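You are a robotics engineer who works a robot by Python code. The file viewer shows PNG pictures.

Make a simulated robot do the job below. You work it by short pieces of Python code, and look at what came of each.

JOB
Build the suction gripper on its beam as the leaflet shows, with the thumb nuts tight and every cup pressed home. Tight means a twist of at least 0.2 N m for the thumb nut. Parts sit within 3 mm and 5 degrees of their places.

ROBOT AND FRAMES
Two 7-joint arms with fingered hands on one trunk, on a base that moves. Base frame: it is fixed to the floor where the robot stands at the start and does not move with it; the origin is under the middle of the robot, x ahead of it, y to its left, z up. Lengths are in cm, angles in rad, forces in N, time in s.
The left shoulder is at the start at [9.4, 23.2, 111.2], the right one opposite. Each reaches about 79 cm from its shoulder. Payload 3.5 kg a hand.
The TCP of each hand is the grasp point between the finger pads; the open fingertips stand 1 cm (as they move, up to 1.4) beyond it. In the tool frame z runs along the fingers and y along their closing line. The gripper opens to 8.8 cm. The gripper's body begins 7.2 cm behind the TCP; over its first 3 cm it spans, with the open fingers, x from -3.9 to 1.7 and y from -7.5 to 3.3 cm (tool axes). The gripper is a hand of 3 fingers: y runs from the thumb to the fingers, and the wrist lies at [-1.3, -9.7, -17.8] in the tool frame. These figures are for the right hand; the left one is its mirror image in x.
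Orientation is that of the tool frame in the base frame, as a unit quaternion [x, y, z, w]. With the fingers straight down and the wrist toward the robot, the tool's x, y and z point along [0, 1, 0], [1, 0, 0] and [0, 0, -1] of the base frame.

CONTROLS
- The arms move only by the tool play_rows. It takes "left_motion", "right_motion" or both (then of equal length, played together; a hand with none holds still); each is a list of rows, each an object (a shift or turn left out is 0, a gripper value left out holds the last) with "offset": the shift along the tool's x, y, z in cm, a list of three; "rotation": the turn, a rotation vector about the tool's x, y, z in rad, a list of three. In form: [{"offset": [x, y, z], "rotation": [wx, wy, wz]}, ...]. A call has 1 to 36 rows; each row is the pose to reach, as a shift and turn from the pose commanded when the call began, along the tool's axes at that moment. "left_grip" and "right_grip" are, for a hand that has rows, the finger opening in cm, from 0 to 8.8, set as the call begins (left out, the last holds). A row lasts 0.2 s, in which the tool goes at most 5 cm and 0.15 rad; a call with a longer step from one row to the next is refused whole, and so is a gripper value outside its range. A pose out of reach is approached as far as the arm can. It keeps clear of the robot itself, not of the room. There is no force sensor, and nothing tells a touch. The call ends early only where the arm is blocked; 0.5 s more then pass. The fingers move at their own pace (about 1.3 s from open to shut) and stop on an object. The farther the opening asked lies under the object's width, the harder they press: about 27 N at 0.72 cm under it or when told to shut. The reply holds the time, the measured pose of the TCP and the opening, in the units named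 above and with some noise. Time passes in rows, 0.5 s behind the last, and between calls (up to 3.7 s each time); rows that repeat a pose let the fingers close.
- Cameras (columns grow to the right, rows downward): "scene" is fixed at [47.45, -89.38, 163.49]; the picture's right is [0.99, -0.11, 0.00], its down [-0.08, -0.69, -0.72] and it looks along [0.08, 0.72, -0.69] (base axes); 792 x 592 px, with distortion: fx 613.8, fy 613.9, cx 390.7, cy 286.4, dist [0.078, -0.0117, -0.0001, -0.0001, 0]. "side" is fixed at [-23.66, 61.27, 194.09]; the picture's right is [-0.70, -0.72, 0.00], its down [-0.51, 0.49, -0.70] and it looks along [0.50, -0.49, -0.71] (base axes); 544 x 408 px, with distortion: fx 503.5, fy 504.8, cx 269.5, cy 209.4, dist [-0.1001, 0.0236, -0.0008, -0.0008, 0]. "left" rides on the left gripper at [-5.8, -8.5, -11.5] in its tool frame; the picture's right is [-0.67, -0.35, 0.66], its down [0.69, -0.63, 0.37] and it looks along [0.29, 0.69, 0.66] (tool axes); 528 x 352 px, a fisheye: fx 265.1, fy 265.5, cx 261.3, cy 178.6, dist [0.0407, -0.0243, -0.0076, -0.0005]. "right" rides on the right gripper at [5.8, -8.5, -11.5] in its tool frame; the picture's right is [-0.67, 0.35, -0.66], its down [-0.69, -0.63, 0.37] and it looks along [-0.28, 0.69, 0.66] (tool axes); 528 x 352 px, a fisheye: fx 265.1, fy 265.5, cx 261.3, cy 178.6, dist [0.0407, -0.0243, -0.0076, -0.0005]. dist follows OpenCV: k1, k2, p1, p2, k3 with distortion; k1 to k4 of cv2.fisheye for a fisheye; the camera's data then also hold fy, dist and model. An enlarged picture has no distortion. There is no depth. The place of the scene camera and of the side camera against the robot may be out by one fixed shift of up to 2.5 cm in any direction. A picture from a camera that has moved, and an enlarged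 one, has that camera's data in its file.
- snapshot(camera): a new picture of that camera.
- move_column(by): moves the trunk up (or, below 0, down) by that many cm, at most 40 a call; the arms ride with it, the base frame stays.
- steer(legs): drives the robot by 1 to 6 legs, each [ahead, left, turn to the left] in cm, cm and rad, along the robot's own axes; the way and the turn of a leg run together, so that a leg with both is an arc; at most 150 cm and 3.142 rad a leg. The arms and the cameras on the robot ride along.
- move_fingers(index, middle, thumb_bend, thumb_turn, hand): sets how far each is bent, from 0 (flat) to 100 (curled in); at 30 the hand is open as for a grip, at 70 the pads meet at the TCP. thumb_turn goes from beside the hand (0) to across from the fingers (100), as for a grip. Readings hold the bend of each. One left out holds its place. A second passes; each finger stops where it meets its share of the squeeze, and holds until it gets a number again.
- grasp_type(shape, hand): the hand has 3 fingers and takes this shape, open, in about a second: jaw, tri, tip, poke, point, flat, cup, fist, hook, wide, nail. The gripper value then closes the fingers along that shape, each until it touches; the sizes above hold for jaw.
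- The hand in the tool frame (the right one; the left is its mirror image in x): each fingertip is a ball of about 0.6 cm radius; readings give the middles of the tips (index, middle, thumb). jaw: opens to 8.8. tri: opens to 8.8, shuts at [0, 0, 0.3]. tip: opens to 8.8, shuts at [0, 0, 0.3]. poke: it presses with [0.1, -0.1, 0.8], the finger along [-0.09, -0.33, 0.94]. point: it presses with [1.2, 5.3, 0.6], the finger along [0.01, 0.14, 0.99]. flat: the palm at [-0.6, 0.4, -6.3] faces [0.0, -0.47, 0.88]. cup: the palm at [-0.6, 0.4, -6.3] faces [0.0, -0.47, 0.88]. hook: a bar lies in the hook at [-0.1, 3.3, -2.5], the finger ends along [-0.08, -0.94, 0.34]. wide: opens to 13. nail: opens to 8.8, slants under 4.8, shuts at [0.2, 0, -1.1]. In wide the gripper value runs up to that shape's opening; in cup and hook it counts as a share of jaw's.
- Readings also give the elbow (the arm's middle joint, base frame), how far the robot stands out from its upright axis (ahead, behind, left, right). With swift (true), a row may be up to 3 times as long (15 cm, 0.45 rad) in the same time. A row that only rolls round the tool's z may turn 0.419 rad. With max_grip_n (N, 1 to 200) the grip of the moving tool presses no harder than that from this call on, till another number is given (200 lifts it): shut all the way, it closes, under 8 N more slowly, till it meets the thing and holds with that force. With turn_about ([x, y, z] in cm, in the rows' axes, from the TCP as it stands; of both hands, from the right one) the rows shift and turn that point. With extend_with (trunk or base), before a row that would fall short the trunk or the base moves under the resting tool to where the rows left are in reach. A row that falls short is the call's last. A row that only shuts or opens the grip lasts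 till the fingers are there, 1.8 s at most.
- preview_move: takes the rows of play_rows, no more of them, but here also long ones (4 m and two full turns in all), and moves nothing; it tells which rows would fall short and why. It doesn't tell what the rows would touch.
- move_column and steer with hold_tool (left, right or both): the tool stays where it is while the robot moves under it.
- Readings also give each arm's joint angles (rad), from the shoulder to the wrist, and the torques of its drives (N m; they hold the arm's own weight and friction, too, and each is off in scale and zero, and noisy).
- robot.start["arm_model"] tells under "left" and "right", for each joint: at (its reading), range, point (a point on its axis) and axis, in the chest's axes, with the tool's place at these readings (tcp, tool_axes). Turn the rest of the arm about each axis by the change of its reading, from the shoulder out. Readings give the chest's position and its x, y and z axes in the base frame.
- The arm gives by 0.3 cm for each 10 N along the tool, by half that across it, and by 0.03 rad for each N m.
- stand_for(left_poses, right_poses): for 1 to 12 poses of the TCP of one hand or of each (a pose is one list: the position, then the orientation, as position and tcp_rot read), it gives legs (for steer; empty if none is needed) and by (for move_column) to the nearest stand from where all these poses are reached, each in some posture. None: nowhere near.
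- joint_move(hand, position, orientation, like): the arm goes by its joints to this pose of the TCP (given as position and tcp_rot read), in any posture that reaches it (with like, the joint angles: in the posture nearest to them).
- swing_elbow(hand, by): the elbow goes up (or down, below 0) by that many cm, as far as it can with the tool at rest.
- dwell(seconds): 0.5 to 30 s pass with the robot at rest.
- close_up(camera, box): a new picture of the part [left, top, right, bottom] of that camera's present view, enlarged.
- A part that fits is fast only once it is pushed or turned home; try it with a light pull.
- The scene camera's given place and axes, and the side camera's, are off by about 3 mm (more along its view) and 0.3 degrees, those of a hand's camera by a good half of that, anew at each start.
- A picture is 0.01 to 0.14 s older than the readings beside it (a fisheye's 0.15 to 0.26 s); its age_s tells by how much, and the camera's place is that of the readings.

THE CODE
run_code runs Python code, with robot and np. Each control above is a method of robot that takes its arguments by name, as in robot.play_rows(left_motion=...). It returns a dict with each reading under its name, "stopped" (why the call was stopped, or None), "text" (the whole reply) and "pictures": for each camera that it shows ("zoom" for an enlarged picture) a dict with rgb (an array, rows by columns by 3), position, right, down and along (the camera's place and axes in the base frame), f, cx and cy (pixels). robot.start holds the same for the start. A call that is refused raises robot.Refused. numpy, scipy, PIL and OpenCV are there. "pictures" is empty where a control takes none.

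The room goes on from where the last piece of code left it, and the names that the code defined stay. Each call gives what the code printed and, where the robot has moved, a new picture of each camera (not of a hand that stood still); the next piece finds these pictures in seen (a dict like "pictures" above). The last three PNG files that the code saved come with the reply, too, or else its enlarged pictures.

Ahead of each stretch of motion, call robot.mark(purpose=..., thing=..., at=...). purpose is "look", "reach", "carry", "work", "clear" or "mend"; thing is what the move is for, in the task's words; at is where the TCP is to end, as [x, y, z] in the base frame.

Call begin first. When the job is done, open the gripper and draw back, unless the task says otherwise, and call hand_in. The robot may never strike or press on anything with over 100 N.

Request:
begin()

```text
The code runs in /workdir/runs/start0.
clock: 0.0
left_position: [50.68, 14.29, 117.75]
left_tcp_rot: [0.707, 0.707, -0.001, -0.001]
left_opening: 8.77
left_shape: jaw
left_bend: [30.0, 30.0, 30.0, 97.0]
left_fingertips: [[-0.48, 4.85, 0.19], [0.88, 5.04, 0.32], [-0.03, -4.97, 0.08]]
left_joint angles: [2.089, 1.171, -1.086, 1.829, 2.215, -2.058, 1.824]
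left_joint torques: [10.49, 2.06, 4.94, -2.62, -0.18, -0.17, 0.01]
left_elbow: [30.71, 40.04, 124.75]
right_position: [40.25, -31.03, 119.21]
right_tcp_rot: [0.708, 0.707, 0.0, 0.0]
right_opening: 8.75
right_shape: jaw
right_bend: [30.0, 30.0, 30.0, 97.0]
right_fingertips: [[0.49, 4.9, 0.15], [-0.79, 5.04, 0.29], [0.0, -5.06, 0.13]]
right_joint angles: [1.597, 1.752, -0.466, 2.063, 2.527, -2.15, 1.578]
right_joint torques: [5.93, 2.52, 3.36, -2.74, -0.37, -0.01, 0.07]
right_elbow: [16.58, -51.13, 120.37]
trunk travel left (down, up): [-17.5, 28.0]
robot x, y, heading: [-0.02, 0.1, 0.002]
stands out: [57.1, 23.0, 46.6, 57.8]
chest position: [3.55, -0.09, 109.4]
chest axes: [[0.9781, 0.0001, -0.208], [0.0, 1.0, 0.0006], [0.208, -0.0006, 0.9781]]
at 0 s; pictures: scene, right, left, side
```

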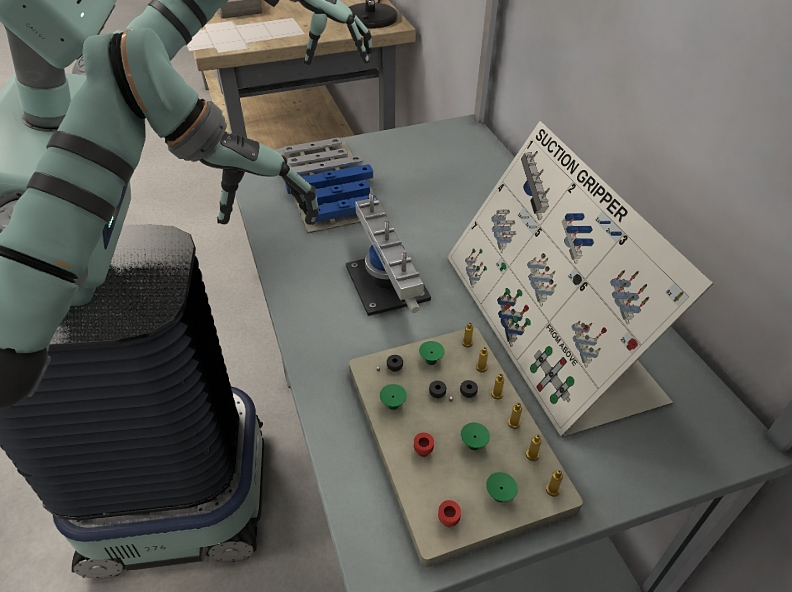

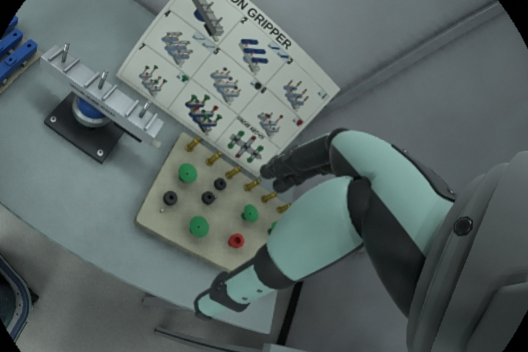

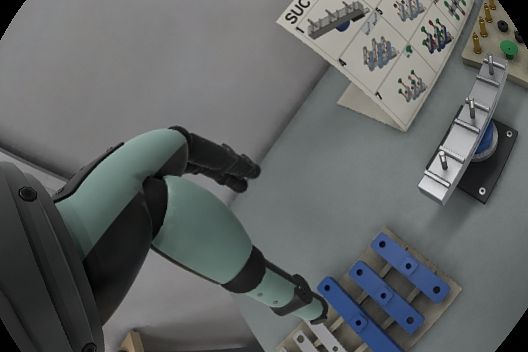

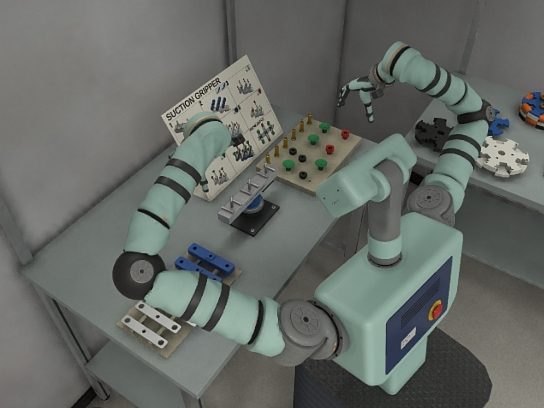

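```python
from PIL import Image
import cv2
def save(p,name):
    Image.fromarray(p['rgb']).save(name)
r=robot.close_up(camera='scene',box=[440,110,720,440])
print(r['text']); print({k:v for k,v in r['pictures']['zoom'].items() if k!='rgb'}, r['pictures']['zoom']['rgb'].shape)
save(r['pictures']['zoom'],'a.png')
print(robot.start.keys())
print({k:v for k,v in robot.start['pictures']['scene'].items() if k!='rgb'})
print({k:v for k,v in robot.start['pictures']['left'].items() if k!='rgb'})
print(robot.start['arm_model'])
```

```text
1.79 times; it has an f, cx and cy of its own
{'position': array([ 47.45, -89.38, 163.49]), 'right': array([ 0.9939, -0.1102,  0.    ]), 'down': array([-0.0762, -0.6877, -0.722 ]), 'along': array([ 0.0796,  0.7176, -0.6919]), 'f': 1099.9, 'cx': 63.0, 'cy': 313.7, 'age_s': 0.033} (588, 792, 3)
dict_keys(['stopped', 'text', 'clock', 'left_position', 'left_tcp_rot', 'left_opening', 'left_shape', 'left_bend', 'left_fingertips', 'left_joint angles', 'left_joint torques', 'left_elbow', 'right_position', 'right_tcp_rot', 'right_opening', 'right_shape', 'right_bend', 'right_fingertips', 'right_joint angles', 'right_joint torques', 'right_elbow', 'trunk travel left (down, up)', 'robot x, y, heading', 'stands out', 'chest position', 'chest axes', 'pictures', 'arm_model'])
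{'position': array([ 47.45, -89.38, 163.49]), 'right': array([ 0.9939, -0.1102,  0.    ]), 'down': array([-0.0762, -0.6877, -0.722 ]), 'along': array([ 0.0796,  0.7176, -0.6919]), 'f': 613.8, 'cx': 390.7, 'cy': 286.4, 'fy': 613.9, 'dist': array([ 0.078 , -0.0117, -0.0001, -0.0001,  0.    ]), 'model': 'radial', 'age_s': 0.033}
{'position': array([ 42.13,   8.49, 129.32]), 'right': array([-0.3489, -0.6703, -0.655 ]), 'down': array([-0.6311,  0.6847, -0.3646]), 'along': array([ 0.6928,  0.2862, -0.6619]), 'f': 265.1, 'cx': 261.3, 'cy': 178.6, 'fy': 265.5, 'dist': array([ 0.0407, -0.0243, -0.0076, -0.0005]), 'model': 'fisheye', 'age_s': 0.19}
{'left': {'at': [2.08864, 1.17112, -1.08577, 1.82823, 2.2143, -2.05757, 1.82422], 'range': [[-1.15192, 2.96706], [-0.40143, 2.56563], [-2.56563, 2.56563], [0.03491, 2.51327], [-2.86234, 2.86234], [-2.86234, 2.86234], [-3.00197, 3.00197]], 'point': [[3.63, 17.37, 0.06], [5.36, 23.23, 2.9], [10.4, 28.98, 7.71], [23.19, 40.2, 20.48], [26.85, 33.19, 25.91], [30.77, 15.7, 33.43], [34.93, 15.7, 29.83]], 'axis': [[0.0008, -0.9555, -0.2949], [-0.4977, -0.2562, 0.8287], [-0.558, -0.6369, -0.532], [0.7499, -0.1123, -0.652], [-0.2017, 0.8998, -0.3869], [-0.927, 0.2163, -0.3065], [-0.756, 0.0002, 0.6546]], 'slides': [False, False, False, False, False, False, False], 'tcp': [43.97, 14.42, 18.07], 'tool_axes': [[-0.0005, 1.0, -0.0009], [0.9777, 0.0007, 0.2098], [0.2098, -0.0008, -0.9777]]}, 'right': {'at': [1.59715, 1.75266, -0.46635, 2.06368, 2.52759, -2.15025, 1.57743], 'range': [[-1.15192, 2.96706], [-0.40143, 2.56563], [-2.56563, 2.56563], [0.03491, 2.51327], [-2.86234, 2.86234], [-2.86234, 2.86234], [-3.00197, 3.00197]], 'point': [[3.63, -17.23, 0.08], [5.61, -23.37, 2.04], [6.67, -31.93, 4.73], [10.34, -50.98, 13.45], [14.09, -46.29, 20.93], [20.22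, -32.12, 32.74], [24.37, -32.13, 29.14]], 'axis': [[-0.0011, -0.9552, 0.2961], [0.0294, -0.296, -0.9547], [0.1167, -0.9476, 0.2974], [-0.8999, 0.0258, 0.4353], [0.315, 0.7289, 0.6079], [0.9449, 0.005, 0.3272], [0.756, -0.0008, -0.6546]], 'slides': [False, False, False, False, False, False, False], 'tcp': [33.42, -30.87, 17.39], 'tool_axes': [[0.0009, 1.0, -0.0002], [0.9778, -0.0009, 0.2098], [0.2098, -0.0004, -0.9777]]}}
at 0 s; pictures: a.png
```

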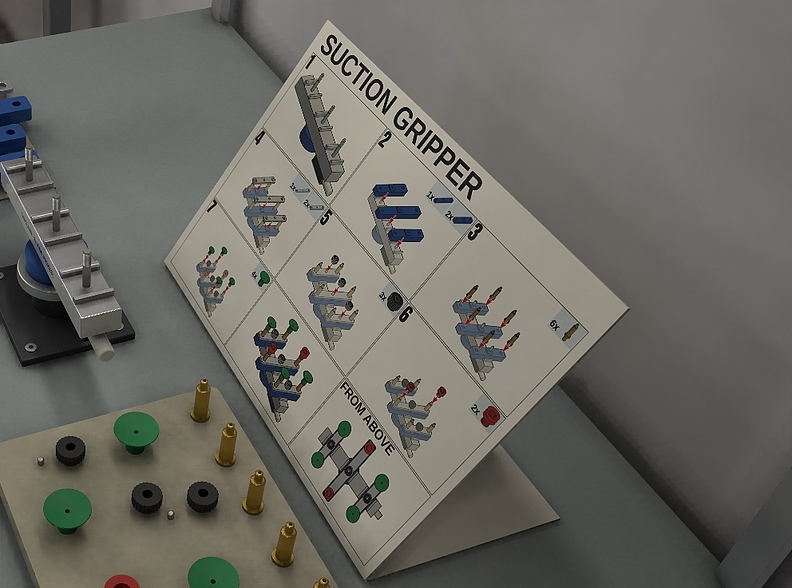

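```python
def proj(p,P):
    P=np.atleast_2d(np.array(P,float))-p['position']
    x=P@p['right'];y=P@p['down'];z=P@p['along']
    fy=p.get('fy',p['f'])
    m=p.get('model')
    if m=='fisheye':
        r=np.hypot(x,y);th=np.arctan2(r,z);k=p['dist']
        td=th*(1+k[0]*th**2+k[1]*th**4+k[2]*th**6+k[3]*th**8)
        u=td*x/np.maximum(r,1e-9);v=td*y/np.maximum(r,1e-9)
    else:
        u=x/z;v=y/z
        if m=='radial':
            k1,k2,p1,p2,k3=p['dist'];r2=u*u+v*v
            s=1+k1*r2+k2*r2**2+k3*r2**3
            u,v=u*s+2*p1*u*v+p2*(r2+2*u*u),v*s+p1*(r2+2*v*v)+2*p2*u*v
    return np.stack([p['f']*u+p['cx'],fy*v+p['cy']],-1)
def ray(p,uv):
    uv=np.atleast_2d(np.array(uv,float))
    fy=p.get('fy',p['f']);m=p.get('model')
    K=np.array([[p['f'],0,p['cx']],[0,fy,p['cy']],[0,0,1]])
    if m=='fisheye':
        a=(uv[:,0]-p['cx'])/p['f'];b=(uv[:,1]-p['cy'])/fy
        td=np.hypot(a,b);th=td.copy();k=p['dist']
        for _ in range(30):
            th=td/(1+k[0]*th**2+k[1]*th**4+k[2]*th**6+k[3]*th**8)
        c=np.stack([np.sin(th)*a/np.maximum(td,1e-9),np.sin(th)*b/np.maximum(td,1e-9),np.cos(th)],-1)
    elif m=='radial':
        n=cv2.undistortPoints(uv.reshape(-1,1,2),K,np.array(p['dist'])).reshape(-1,2)
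        c=np.c_[n,np.ones(len(n))]
    else:
        c=np.c_[(uv[:,0]-p['cx'])/p['f'],(uv[:,1]-p['cy'])/fy,np.ones(len(uv))]
    d=c@np.array([p['right'],p['down'],p['along']])
    return d/np.linalg.norm(d,axis=1,keepdims=True)
def onz(p,uv,z):
    d=ray(p,uv);t=(z-p['position'][2])/d[:,2]
    return (p['position']+d*t[:,None]).squeeze()
def tri(*obs):
    A=np.zeros((3,3));b=np.zeros(3);L=[]
    for p,uv in obs:
        d=ray(p,uv)[0];M=np.eye(3)-np.outer(d,d);A+=M;b+=M@p['position'];L.append((M,p['position']))
    X=np.linalg.solve(A,b)
    return X.round(2),[round(float(np.linalg.norm(M@(X-o))),2) for M,o in L]
def zoom(cam,box):
    return robot.close_up(camera=cam,box=[int(round(b)) for b in box])['pictures']['zoom']
np.set_printoptions(precision=3,suppress=True,linewidth=160)
S0=robot.start['pictures']
sc=S0['scene'];sd=S0['side']
cs=[((541,122),(246,55)),((712,283),(161,114)),((562,435),(208,201)),((448,258),(282,133))]
cs=[((541,122),(161,114)),((712,283),(246,55)),((562,435),(282,133)),((448,258),(208,201))]
C=[]
for a,b in cs:
    X,e=tri((sc,a),(sd,b));print(X,e);C.append(X)
C=np.array(C)
def rect(cam,quad,W,H,tile=130):
    # quad pixel corners in full picture; returns rectified image using zooms
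    p=robot.snapshot(camera=cam)['pictures'][cam]
    d=ray(p,quad);R=np.array([p['right'],p['down'],p['along']]);c=d@R.T;n=c[:,:2]/c[:,2:]
    Hm=cv2.getPerspectiveTransform(np.float32([[0,0],[W,0],[W,H],[0,H]]),np.float32(n))
    g=np.stack(np.meshgrid(np.arange(W),np.arange(H)),-1).reshape(-1,2)
    q=np.c_[g,np.ones(len(g))]@Hm.T;q=q/q[:,2:]
    P=p['position']+q@R
    uv=proj(p,P);out=np.zeros((H*W,3),np.uint8)
    th=tile*3//4
    for x in range(int(uv[:,0].min()),int(uv[:,0].max())+1,tile-10):
        for y in range(int(uv[:,1].min()),int(uv[:,1].max())+1,th-10):
            m=(uv[:,0]>=x)&(uv[:,0]<x+tile-10)&(uv[:,1]>=y)&(uv[:,1]<y+th-10)
            if not m.any():continue
            z=zoom(cam,[max(x-5,0),max(y-5,0),min(x+tile-5,p['rgb'].shape[1]),min(y+th-5,p['rgb'].shape[0])])
            w=proj(z,P).astype(np.float32)
            im=cv2.remap(z['rgb'],w[:,0].reshape(H,W),w[:,1].reshape(H,W),cv2.INTER_CUBIC).reshape(-1,3)
            out[m]=im[m]
    return out.reshape(H,W,3)
leaf=rect('scene',[a for a,b in cs],1800,1500)
Image.fromarray(leaf).save('leaf.png')
```

```text
[ 82.81   0.8  112.04] [0.28, 0.28]
[ 91.73 -39.53 111.93] [0.03, 0.03]
[ 77.45 -42.63  85.97] [0.11, 0.11]
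[68.49 -1.95 85.84] [0.32, 0.32]
at 0 s; pictures: leaf.png
```

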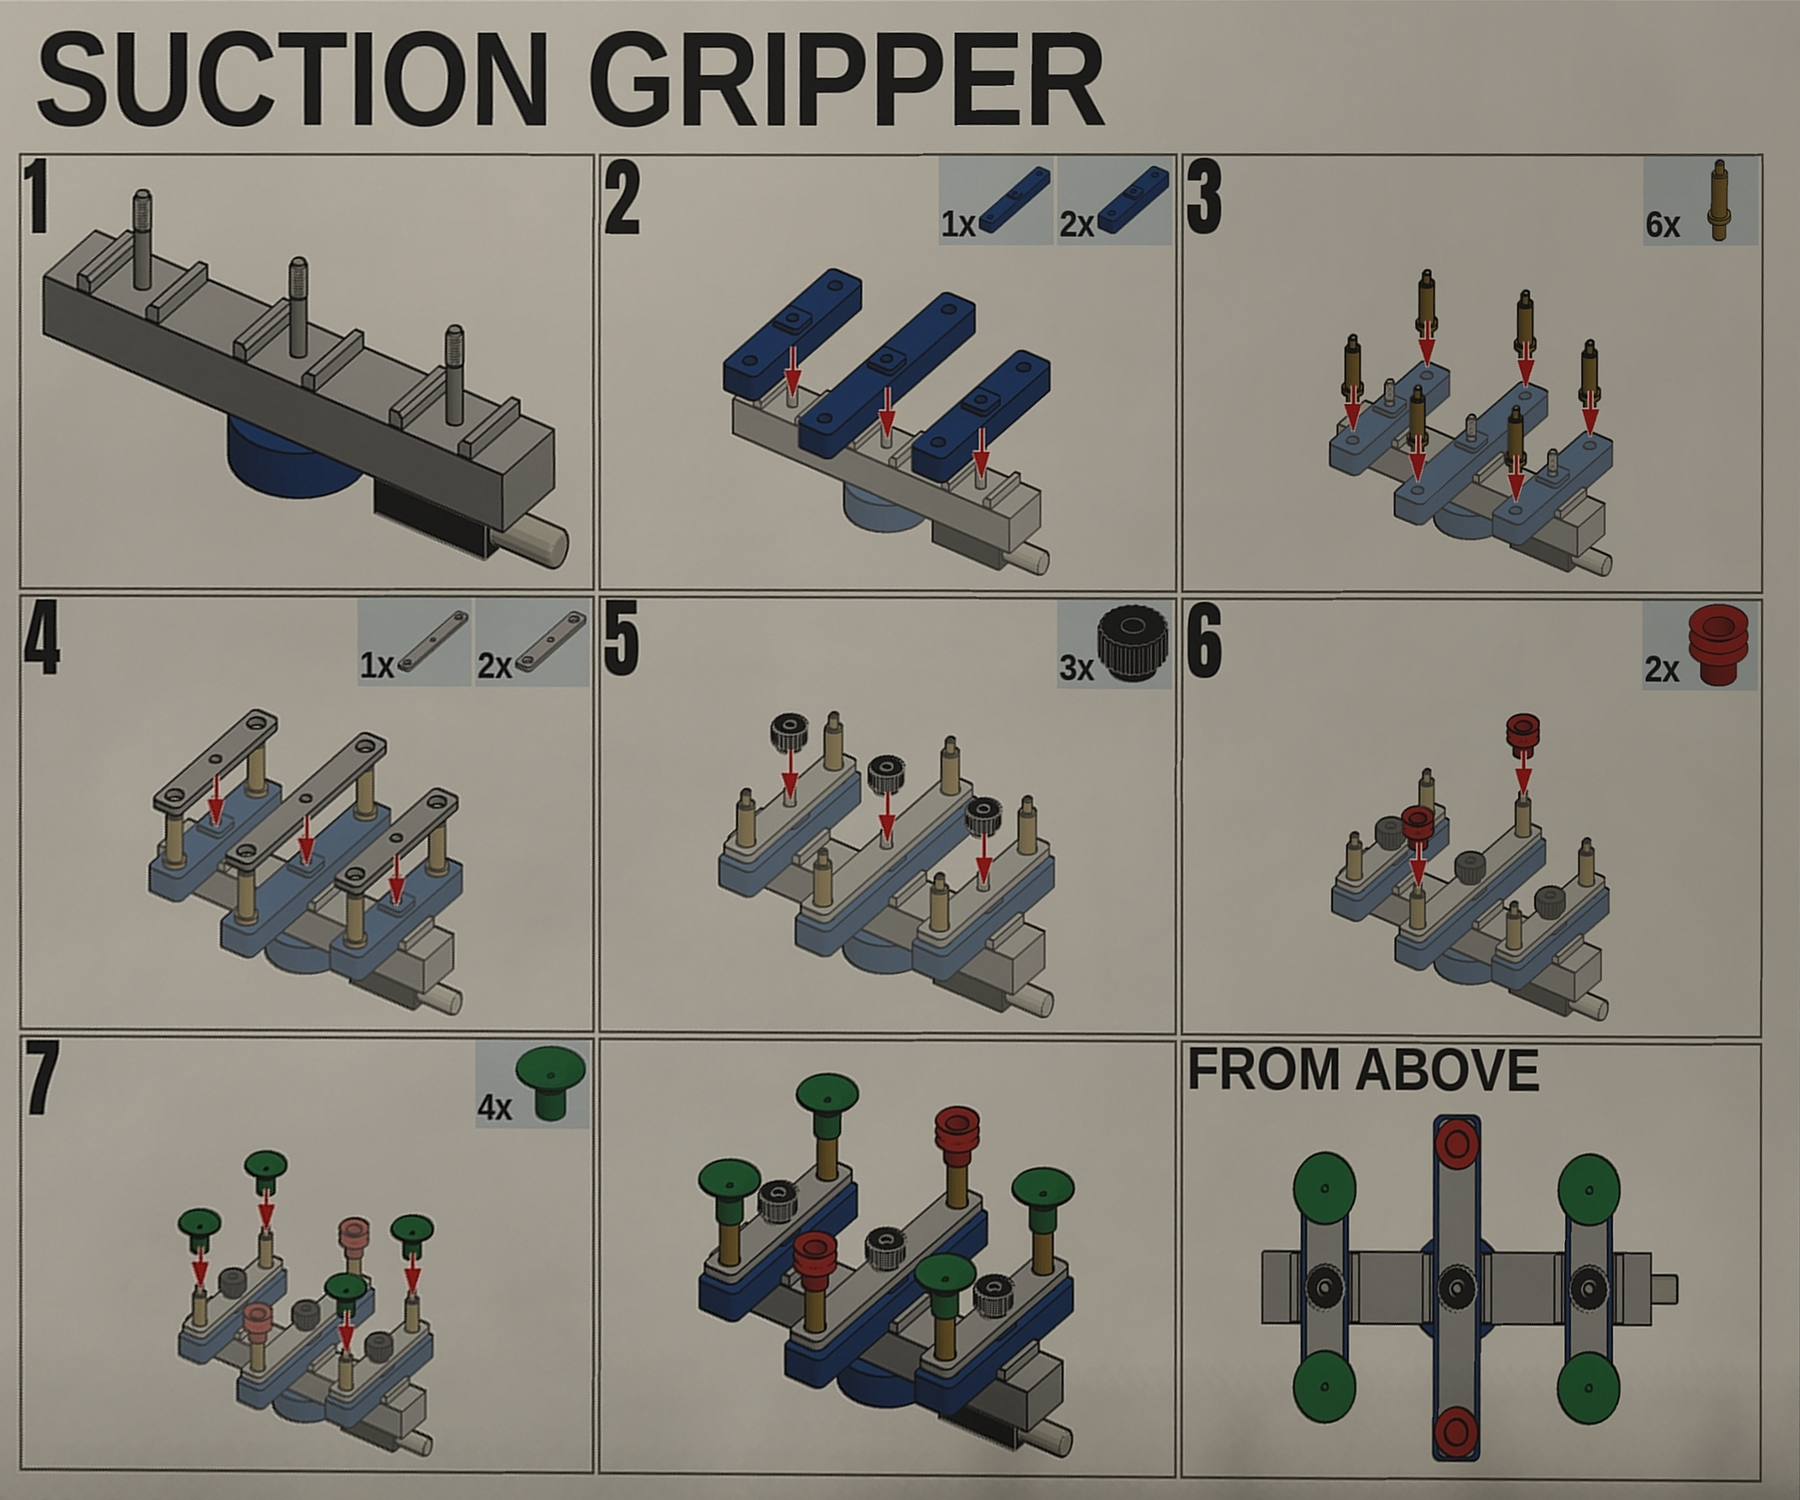

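```python
Z={}
def zs(name,cam,box,fn=None):
    z=zoom(cam,box);Z[name]=z;save(z,fn or name+'.png');return z
zs('sc_beam','scene',[310,185,480,315])
zs('sc_bars','scene',[265,130,400,232])
zs('sc_tray','scene',[340,310,600,570])
```

```text
at 0 s; pictures: sc_beam.png, sc_bars.png, sc_tray.png
```

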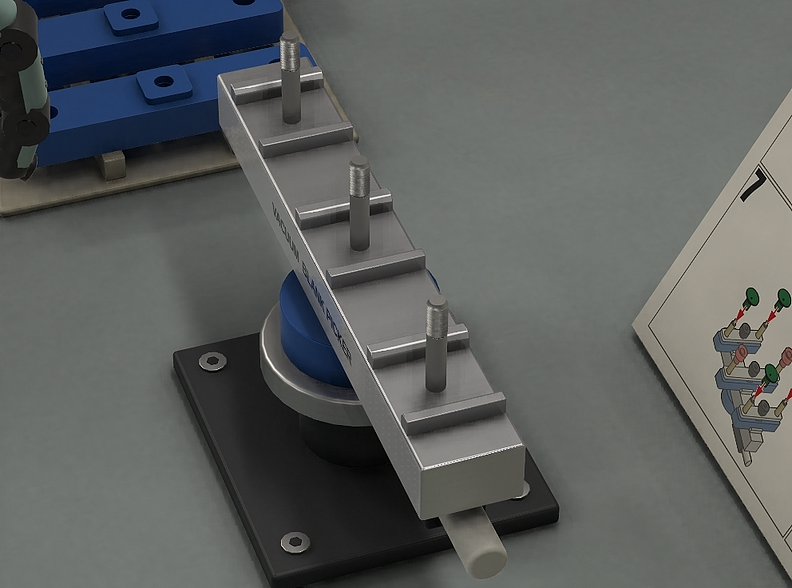

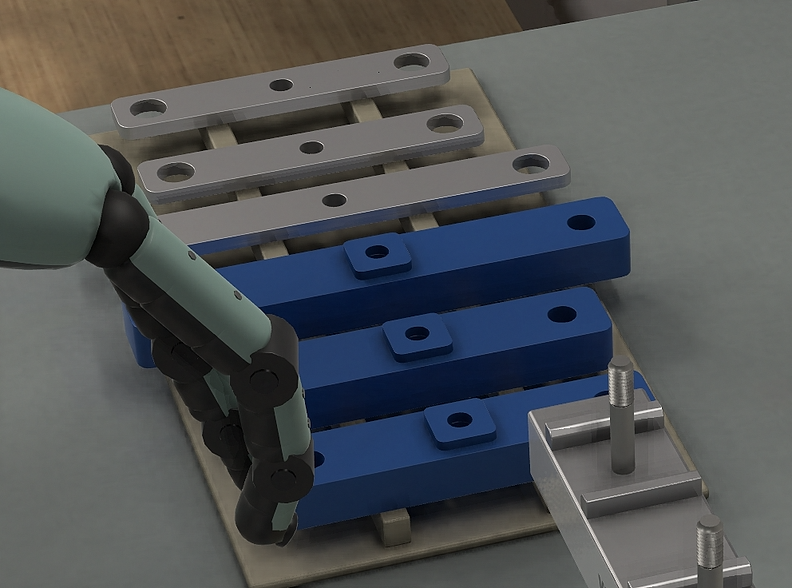

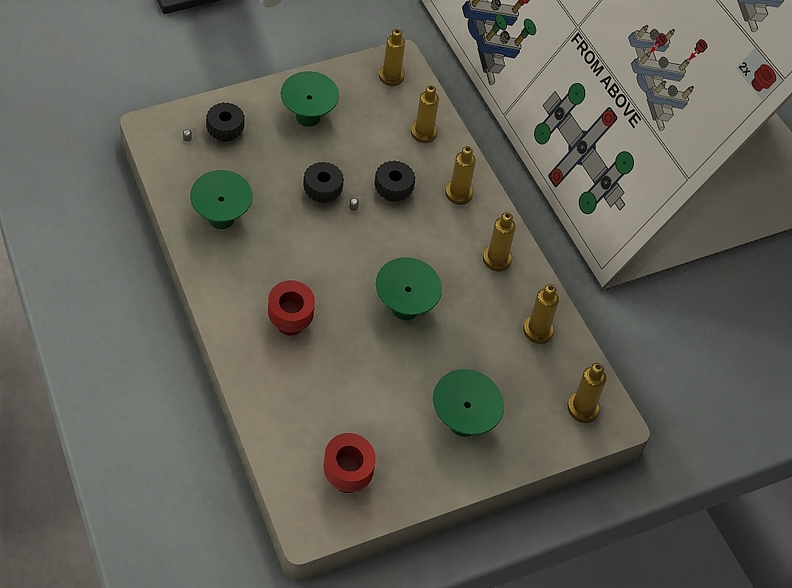

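```python
zs('sd_beam','side',[200,155,310,240])
zs('sd_bars','side',[105,230,255,360])
zs('sd_tray','side',[255,105,370,200])
```

```text
at 0 s; pictures: sd_beam.png, sd_bars.png, sd_tray.png
```

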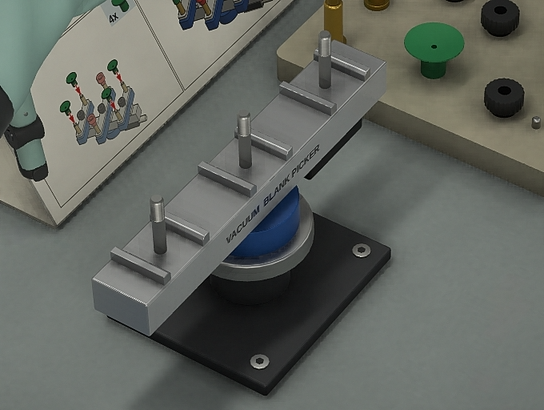

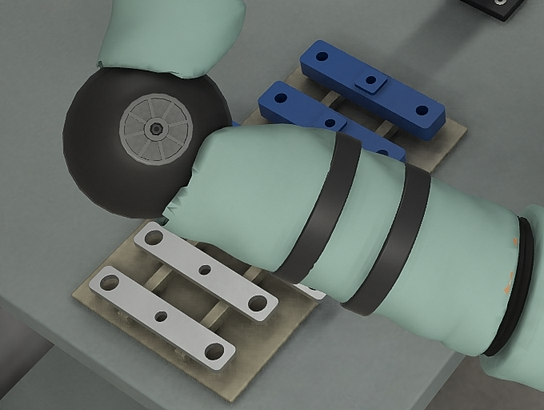

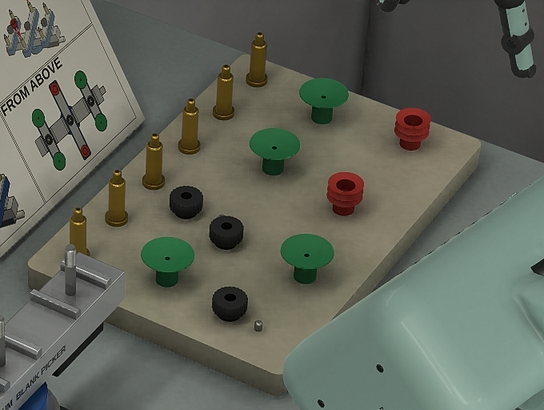

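```python
zs('l_beam','left',[380,40,528,215])
zs('l_bars','left',[270,215,470,352])
zs('r_beam','right',[20,30,190,170])
```

```text
at 0 s; pictures: l_beam.png, l_bars.png, r_beam.png
```

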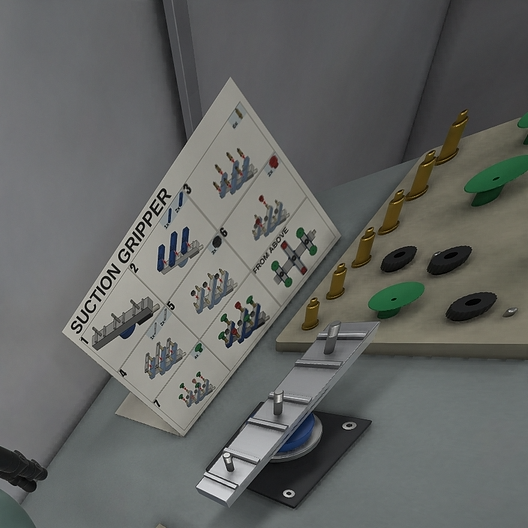

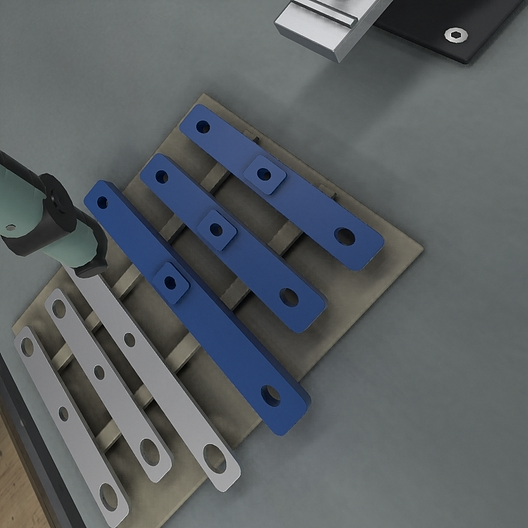

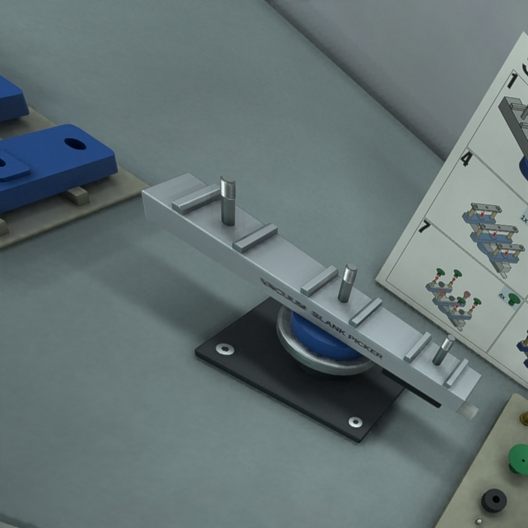

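```python
F={
'stud1':{'sc_beam':(289.5,36),'sd_beam':(156.5,198),'l_beam':(226,454),'r_beam':(227,180)},
'stud2':{'sc_beam':(359,161),'sd_beam':(243.5,115),'l_beam':(277,394),'r_beam':(351.5,267)},
'stud3':{'sc_beam':(436,299),'sd_beam':(324.5,34),'l_beam':(336,324),'r_beam':(452,338)},
'scrA':{'sc_beam':(212,361),'sd_beam':(259.5,361),'l_beam':(289,493.5),'r_beam':(225,349.5),'l_bars':(456,35.5)},
'scrB':{'sc_beam':(294.5,541.5),'sd_beam':(361,250.5),'l_beam':(349,426),'r_beam':(356,422)},
'b1c':{'sc_bars':(460,419),'sd_bars':(371,79.5),'l_bars':(264,174.5)},
'b2c':{'sc_bars':(417,333),'sd_bars':(330,123),'l_bars':(216,230)},
'b3c':{'sc_bars':(377,251.5),'l_bars':(170,283)},
's1c':{'sc_bars':(334,200),'l_bars':(129.5,340)},
's2c':{'sc_bars':(311.5,147.5),'sd_bars':(204.5,270),'l_bars':(98.5,372.5)},
's3c':{'sc_bars':(281,85),'sd_bars':(161,317),'l_bars':(63,414)},
}
for k,o in F.items():
    a=[(Z[n],uv) for n,uv in o.items()]
    print(k,'all',tri(*a))
    f=[(Z[n],uv) for n,uv in o.items() if n[0]=='s']
    h=[(Z[n],uv) for n,uv in o.items() if n[0] in 'lr']
    if len(f)>1:print('   fixed',tri(*f))
    if len(h)>1:print('   hands',tri(*h))
```

```text
stud1 all (array([54.33,  0.18, 99.87]), [0.5, 0.35, 0.37, 0.44])
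   fixed (array([53.98,  0.63, 99.98]), [0.03, 0.03])
   hands (array([54.76, -0.01, 99.47]), [0.13, 0.13])
stud2 all (array([56.14, -7.95, 99.85]), [0.43, 0.31, 0.25, 0.5])
   fixed (array([55.81, -7.59, 99.93]), [0.07, 0.07])
   hands (array([56.66, -8.17, 99.38]), [0.03, 0.03])
stud3 all (array([ 57.92, -16.25, 100.05]), [0.38, 0.3, 0.21, 0.51])
   fixed (array([ 57.66, -15.88, 100.07]), [0.05, 0.05])
   hands (array([ 58.42, -16.59,  99.58]), [0.06, 0.06])
scrA all (array([50.51, -3.6 , 86.52]), [0.54, 0.4, 0.19, 0.48, 0.19])
   fixed (array([50.11, -3.16, 86.62]), [0.05, 0.05])
   hands (array([50.84, -3.81, 85.98]), [0.03, 0.06, 0.04])
scrB all (array([ 52.89, -14.43,  86.63]), [0.44, 0.39, 0.24, 0.54])
   fixed (array([ 52.55, -14.03,  86.65]), [0.07, 0.07])
   hands (array([ 53.36, -14.75,  86.06]), [0.08, 0.08])
b1c all (array([49.38, 12.63, 89.33]), [0.24, 0.27, 0.41])
   fixed (array([49.16, 12.86, 89.34]), [0.05, 0.05])
b2c all (array([48.15, 18.13, 89.24]), [0.28, 0.25, 0.42])
   fixed (array([47.91, 18.36, 89.29]), [0.04, 0.04])
b3c all (array([46.94, 23.09, 89.83]), [0.24, 0.24])
s1c all (array([45.43, 29.24, 88.24]), [0.24, 0.24])
s2c all (array([44.63, 33.85, 87.5 ]), [0.3, 0.17, 0.39])
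   fixed (array([44.38, 33.98, 87.63]), [0.02, 0.02])
s3c all (array([43.5 , 38.76, 87.46]), [0.29, 0.16, 0.38])
   fixed (array([43.26, 38.86, 87.61]), [0.04, 0.04])
at 0 s; pictures: none, as the robot has not moved
```

```python
SH=np.array([0.8,-0.65,-0.55])
from scipy.spatial.transform import Rotation as Rot
CAL={'scene':(SH.copy(),np.zeros(3)),'side':(SH.copy(),np.zeros(3)),'left':(np.zeros(3),np.zeros(3)),'right':(np.zeros(3),np.zeros(3))}
def fix(p,cam):
    # returns a calibrated copy; fixed cams: shift in base axes, hand cams: shift in camera axes; rotation in camera axes
    q=dict(p);t,w=CAL[cam]
    R=np.array([p['right'],p['down'],p['along']]).T
    u,_,vt=np.linalg.svd(R);R=u@vt
    q['position']=p['position']+(t if cam[0]=='s' else R@t)
    R=R@Rot.from_rotvec(w).as_matrix()
    q['right'],q['down'],q['along']=R.T
    q['cam']=cam;q['raw']=p
    return q
cn={'sc':'scene','sd':'side','l':'left','r':'right'}
def ZZ(n):return fix(Z[n],cn[n.split('_')[0]])
T={
'st1':((396,32),(78,210)),'st2':((432,88),(117,172)),'st3':((467,149),(154,135)),'st4':((507,215),(191,100)),'st5':((550,287),(226,67)),'st6':((598,367),(259,34)),
'g1':((309,97),(168,257)),'g2':((221,198),(307,255)),'g3':((408,289),(274,148)),'g4':((467,404),(323,96)),
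'r1':((291,301),(345,184)),'r2':((349,457),(413,119)),
'n1':((225,116),(230,297)),'n2':((323,176),(226,226)),'n3':((395,175),(186,196)),'pin':((187,131),(258,322)),
'c1':((120,118),(277,376)),'c2':((650,438),(243,54)),'c3':((291,566),(481,143))}
TP={}
for k,(a,b) in T.items():
    X,e=tri((ZZ('sc_tray'),a),(ZZ('sd_tray'),b));TP[k]=X;print(k,X,e)
zs('sc_t1','scene',[420,315,552,414]);zs('sc_t2','scene',[365,335,497,434]);zs('r_t','right',[140,125,290,265])
```

```text
st1 [ 67.72 -26.15  91.88] [0.04, 0.04]
st2 [ 68.99 -31.42  91.91] [0.1, 0.1]
st3 [ 70.13 -36.63  91.98] [0.03, 0.03]
st4 [ 71.28 -41.89  92.04] [0.08, 0.08]
st5 [ 72.43 -47.1   92.04] [0.1, 0.1]
st6 [ 73.67 -52.36  92.05] [0.07, 0.07]
g1 [ 61.3  -29.22  89.44] [0.07, 0.07]
g2 [ 54.37 -36.85  89.4 ] [0.14, 0.14]
g3 [ 64.82 -44.69  89.41] [0.1, 0.1]
g4 [ 66.55 -52.45  89.55] [0.08, 0.08]
r1 [ 57.67 -44.93  89.74] [0.1, 0.1]
r2 [ 59.32 -54.97  89.85] [0.13, 0.13]
n1 [ 55.48 -29.76  88.84] [0.1, 0.1]
n2 [ 61.23 -35.45  88.89] [0.08, 0.08]
n3 [ 65.89 -35.89  88.88] [0.09, 0.09]
pin [ 52.87 -30.02  87.91] [0.11, 0.11]
c1 [ 48.53 -27.56  86.98] [0.0, 0.0]
c2 [ 77.01 -54.47  87.34] [0.0, 0.0]
c3 [ 55.55 -59.37  87.21] [0.15, 0.15]
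at 0 s; pictures: sc_t1.png, sc_t2.png, r_t.png
```

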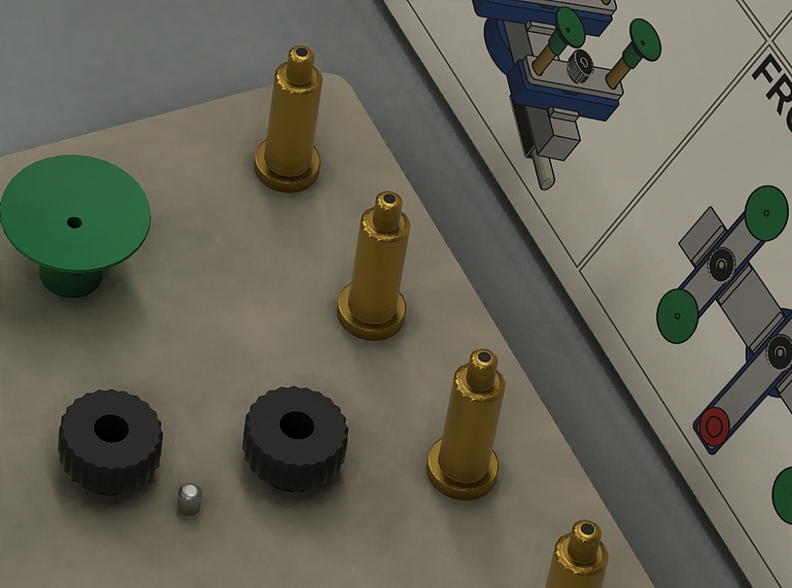

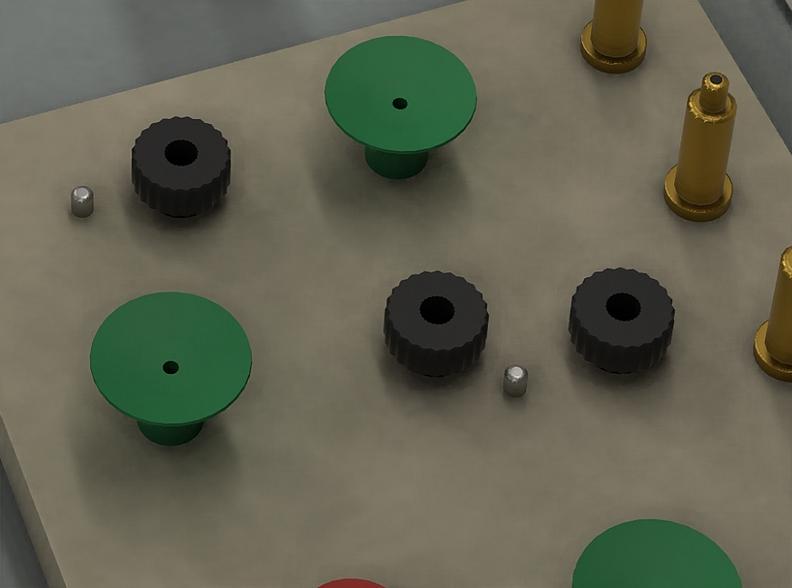

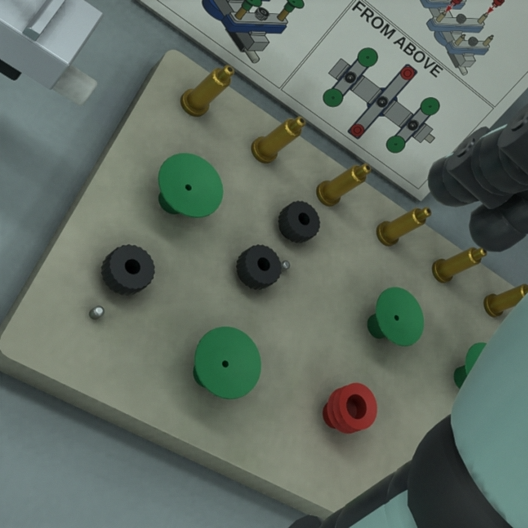

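```python
from scipy.optimize import minimize, least_squares
from scipy.ndimage import map_coordinates, gaussian_filter
from PIL import ImageDraw
SZ={'scene':(792,592),'side':(544,408),'left':(528,352),'right':(528,352)}
def snap(cam):return fix(robot.snapshot(camera=cam)['pictures'][cam],cam)
def zat(cam,X,full=None,mag=6):
    p=full or snap(cam);uv=proj(p,X)[0];W,H=SZ[cam]
    w=W/mag;h=H/mag if cam[0]=='s' else w
    if not(0<=uv[0]<W and 0<=uv[1]<H):return None
    x0=np.clip(uv[0]-w/2,0,W-w);y0=np.clip(uv[1]-h/2,0,H-h)
    return fix(zoom(cam,[x0,y0,x0+w,y0+h]),cam)
def plane(p,C,ex,ey,hx,hy,res):
    # image: columns along ex, rows along ey
    a=np.arange(-hx,hx+1e-9,res);b=np.arange(-hy,hy+1e-9,res)
    A,B=np.meshgrid(a,b);P=np.array(C)+A[...,None]*np.array(ex)+B[...,None]*np.array(ey)
    w=proj(p,P.reshape(-1,3)).astype(np.float32)
    return cv2.remap(p['rgb'],w[:,0].reshape(A.shape),w[:,1].reshape(A.shape),cv2.INTER_CUBIC)
def circfit(p,X,r0,search=0.35,rtol=0.2,sign=0):
    res=0.0125;h=round((r0*1.3+search+0.15)/res)*res
    im=plane(p,X,[1,0,0],[0,-1,0],h,h,res);g=im.astype(float).mean(-1);g=gaussian_filter(np.log(g+15),1.5)
    gy,gx=np.gradient(g);c=(g.shape[0]-1)/2;t=np.linspace(0,2*np.pi,72,endpoint=False);ct,st=np.cos(t),np.sin(t)
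    def sco(v):
        x=c+(v[0]+v[2]*ct)/res;y=c+(v[1]+v[2]*st)/res
        d=map_coordinates(gx,[y,x],order=1)*ct+map_coordinates(gy,[y,x],order=1)*st
        d=np.abs(d) if sign==0 else np.maximum(d*sign,0)
        return -np.mean(np.sqrt(d+1e-4))
    s=np.arange(-search,search+1e-6,0.03)
    best=min(((sco((a,b,r0)),a,b) for a in s for b in s))
    o=minimize(lambda v:sco(v)+10*max(0,abs(v[2]/r0-1)-rtol),[best[1],best[2],r0],method='Nelder-Mead',options=dict(initial_simplex=np.array([best[1],best[2],r0])+np.r_[np.zeros((1,3)),np.eye(3)*0.02],xatol=1e-3,fatol=1e-6))
    v=o.x;Y=np.array(X)+[v[0],-v[1],0]
    im=np.clip(im*(200/max(np.percentile(im,98),40)),0,255).astype(np.uint8).copy()
    for tt in t[::3]:cv2.circle(im,(int(round(c+(v[0]+v[2]*np.cos(tt))/res)),int(round(c+(v[1]+v[2]*np.sin(tt))/res))),1,(255,0,0),-1)
    return Y,v[2],-o.fun,im
def montage(items,fn,cols=10,s=150):
    rows=(len(items)+cols-1)//cols;M=Image.new('RGB',(cols*s,rows*s));d=ImageDraw.Draw(M)
    for i,(t,im) in enumerate(items):
        x,y=i%cols*s,i//cols*s;M.paste(Image.fromarray(im).resize((s,s),Image.LANCZOS),(x,y));d.text((x+2,y+2),t,fill=(255,255,0))
    M.save(fn)
FE={}
for k,o in F.items():
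    FE[k]=tri(*[(ZZ(n),uv) for n,uv in o.items()])[0]
FE['b3c'][2]=FE['b2c'][2];FE['b3c']=onz(ZZ('l_bars'),(170,283),FE['b2c'][2]);FE['s1c']=onz(ZZ('l_bars'),(129.5,340),FE['s2c'][2])
lb=ZZ('l_bars')
zb=FE['b2c'][2]-0.3;zs_=FE['s2c'][2]
for k,uv in dict(b1f=(203,127),b1n=(344.5,236.5),b2f=(162,176),b2n=(289,297),b3f=(102,202),b3n=(270,396)).items():FE[k]=onz(lb,uv,zb)
for k,uv in dict(s1n=(215,458),s2f=(58.5,309),s2n=(149.5,452),s3f=(27,347),s3n=(108.5,498)).items():FE[k]=onz(lb,uv,zs_)
for k in TP:
    if k[0]!='c' and k!='pin':FE[k]=TP[k]
for k,v in FE.items():print(k,v)
def rad(k):
    if k.startswith('stud'):return 0.33
    if k.startswith('scr'):return 0.62
    if k.startswith('st'):return 0.13
    if k[0]=='g':return 0.18
    if k[0]=='r':return 0.72
    if k[0]=='n':return 0.42
    if k[2]=='c':return 0.44
    return 0.5 if k[0]=='b' else 0.7
OB={};items={}
for cam in SZ:
    full=snap(cam);items[cam]=[]
    for k,X in FE.items():
        z=zat(cam,X,full)
        if z is None:continue
        Y,r,s,im=circfit(z,X,rad(k),search=0.3)
        OB[k,cam]=(z['raw'],proj(z,Y)[0],r,s)
        items[cam].append((f'{k} {cam} r{r:.2f}',im))
montage(items['scene']+items['side'],'m1.png');montage(items['left']+items['right'],'m2.png')
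```

```text
stud1 [54.77 -0.01 99.44]
stud2 [56.63 -8.2  99.38]
stud3 [ 58.45 -16.57  99.55]
scrA [50.86 -3.8  86.04]
scrB [ 53.35 -14.72  86.1 ]
b1c [49.9  12.32 88.79]
b2c [48.65 17.84 88.76]
b3c [47.319 23.525 88.76 ]
s1c [45.756 29.804 87.2  ]
s2c [45.08 33.51 87.2 ]
s3c [43.95 38.38 87.21]
b1f [55.221 13.672 88.46 ]
b1n [44.4   11.205 88.46 ]
b2f [54.017 19.122 88.46 ]
b2n [43.159 16.684 88.46 ]
b3f [55.253 25.282 88.46 ]
b3n [39.421 21.702 88.46 ]
s1n [37.884 27.947 87.2  ]
s2f [50.404 35.047 87.2  ]
s2n [39.55  32.518 87.2  ]
s3f [49.288 39.967 87.2  ]
s3n [38.372 37.489 87.2  ]
st1 [ 67.72 -26.15  91.88]
st2 [ 68.99 -31.42  91.91]
st3 [ 70.13 -36.63  91.98]
st4 [ 71.28 -41.89  92.04]
st5 [ 72.43 -47.1   92.04]
st6 [ 73.67 -52.36  92.05]
g1 [ 61.3  -29.22  89.44]
g2 [ 54.37 -36.85  89.4 ]
g3 [ 64.82 -44.69  89.41]
g4 [ 66.55 -52.45  89.55]
r1 [ 57.67 -44.93  89.74]
r2 [ 59.32 -54.97  89.85]
n1 [ 55.48 -29.76  88.84]
n2 [ 61.23 -35.45  88.89]
n3 [ 65.89 -35.89  88.88]
at 0 s; pictures: m1.png, m2.png
```

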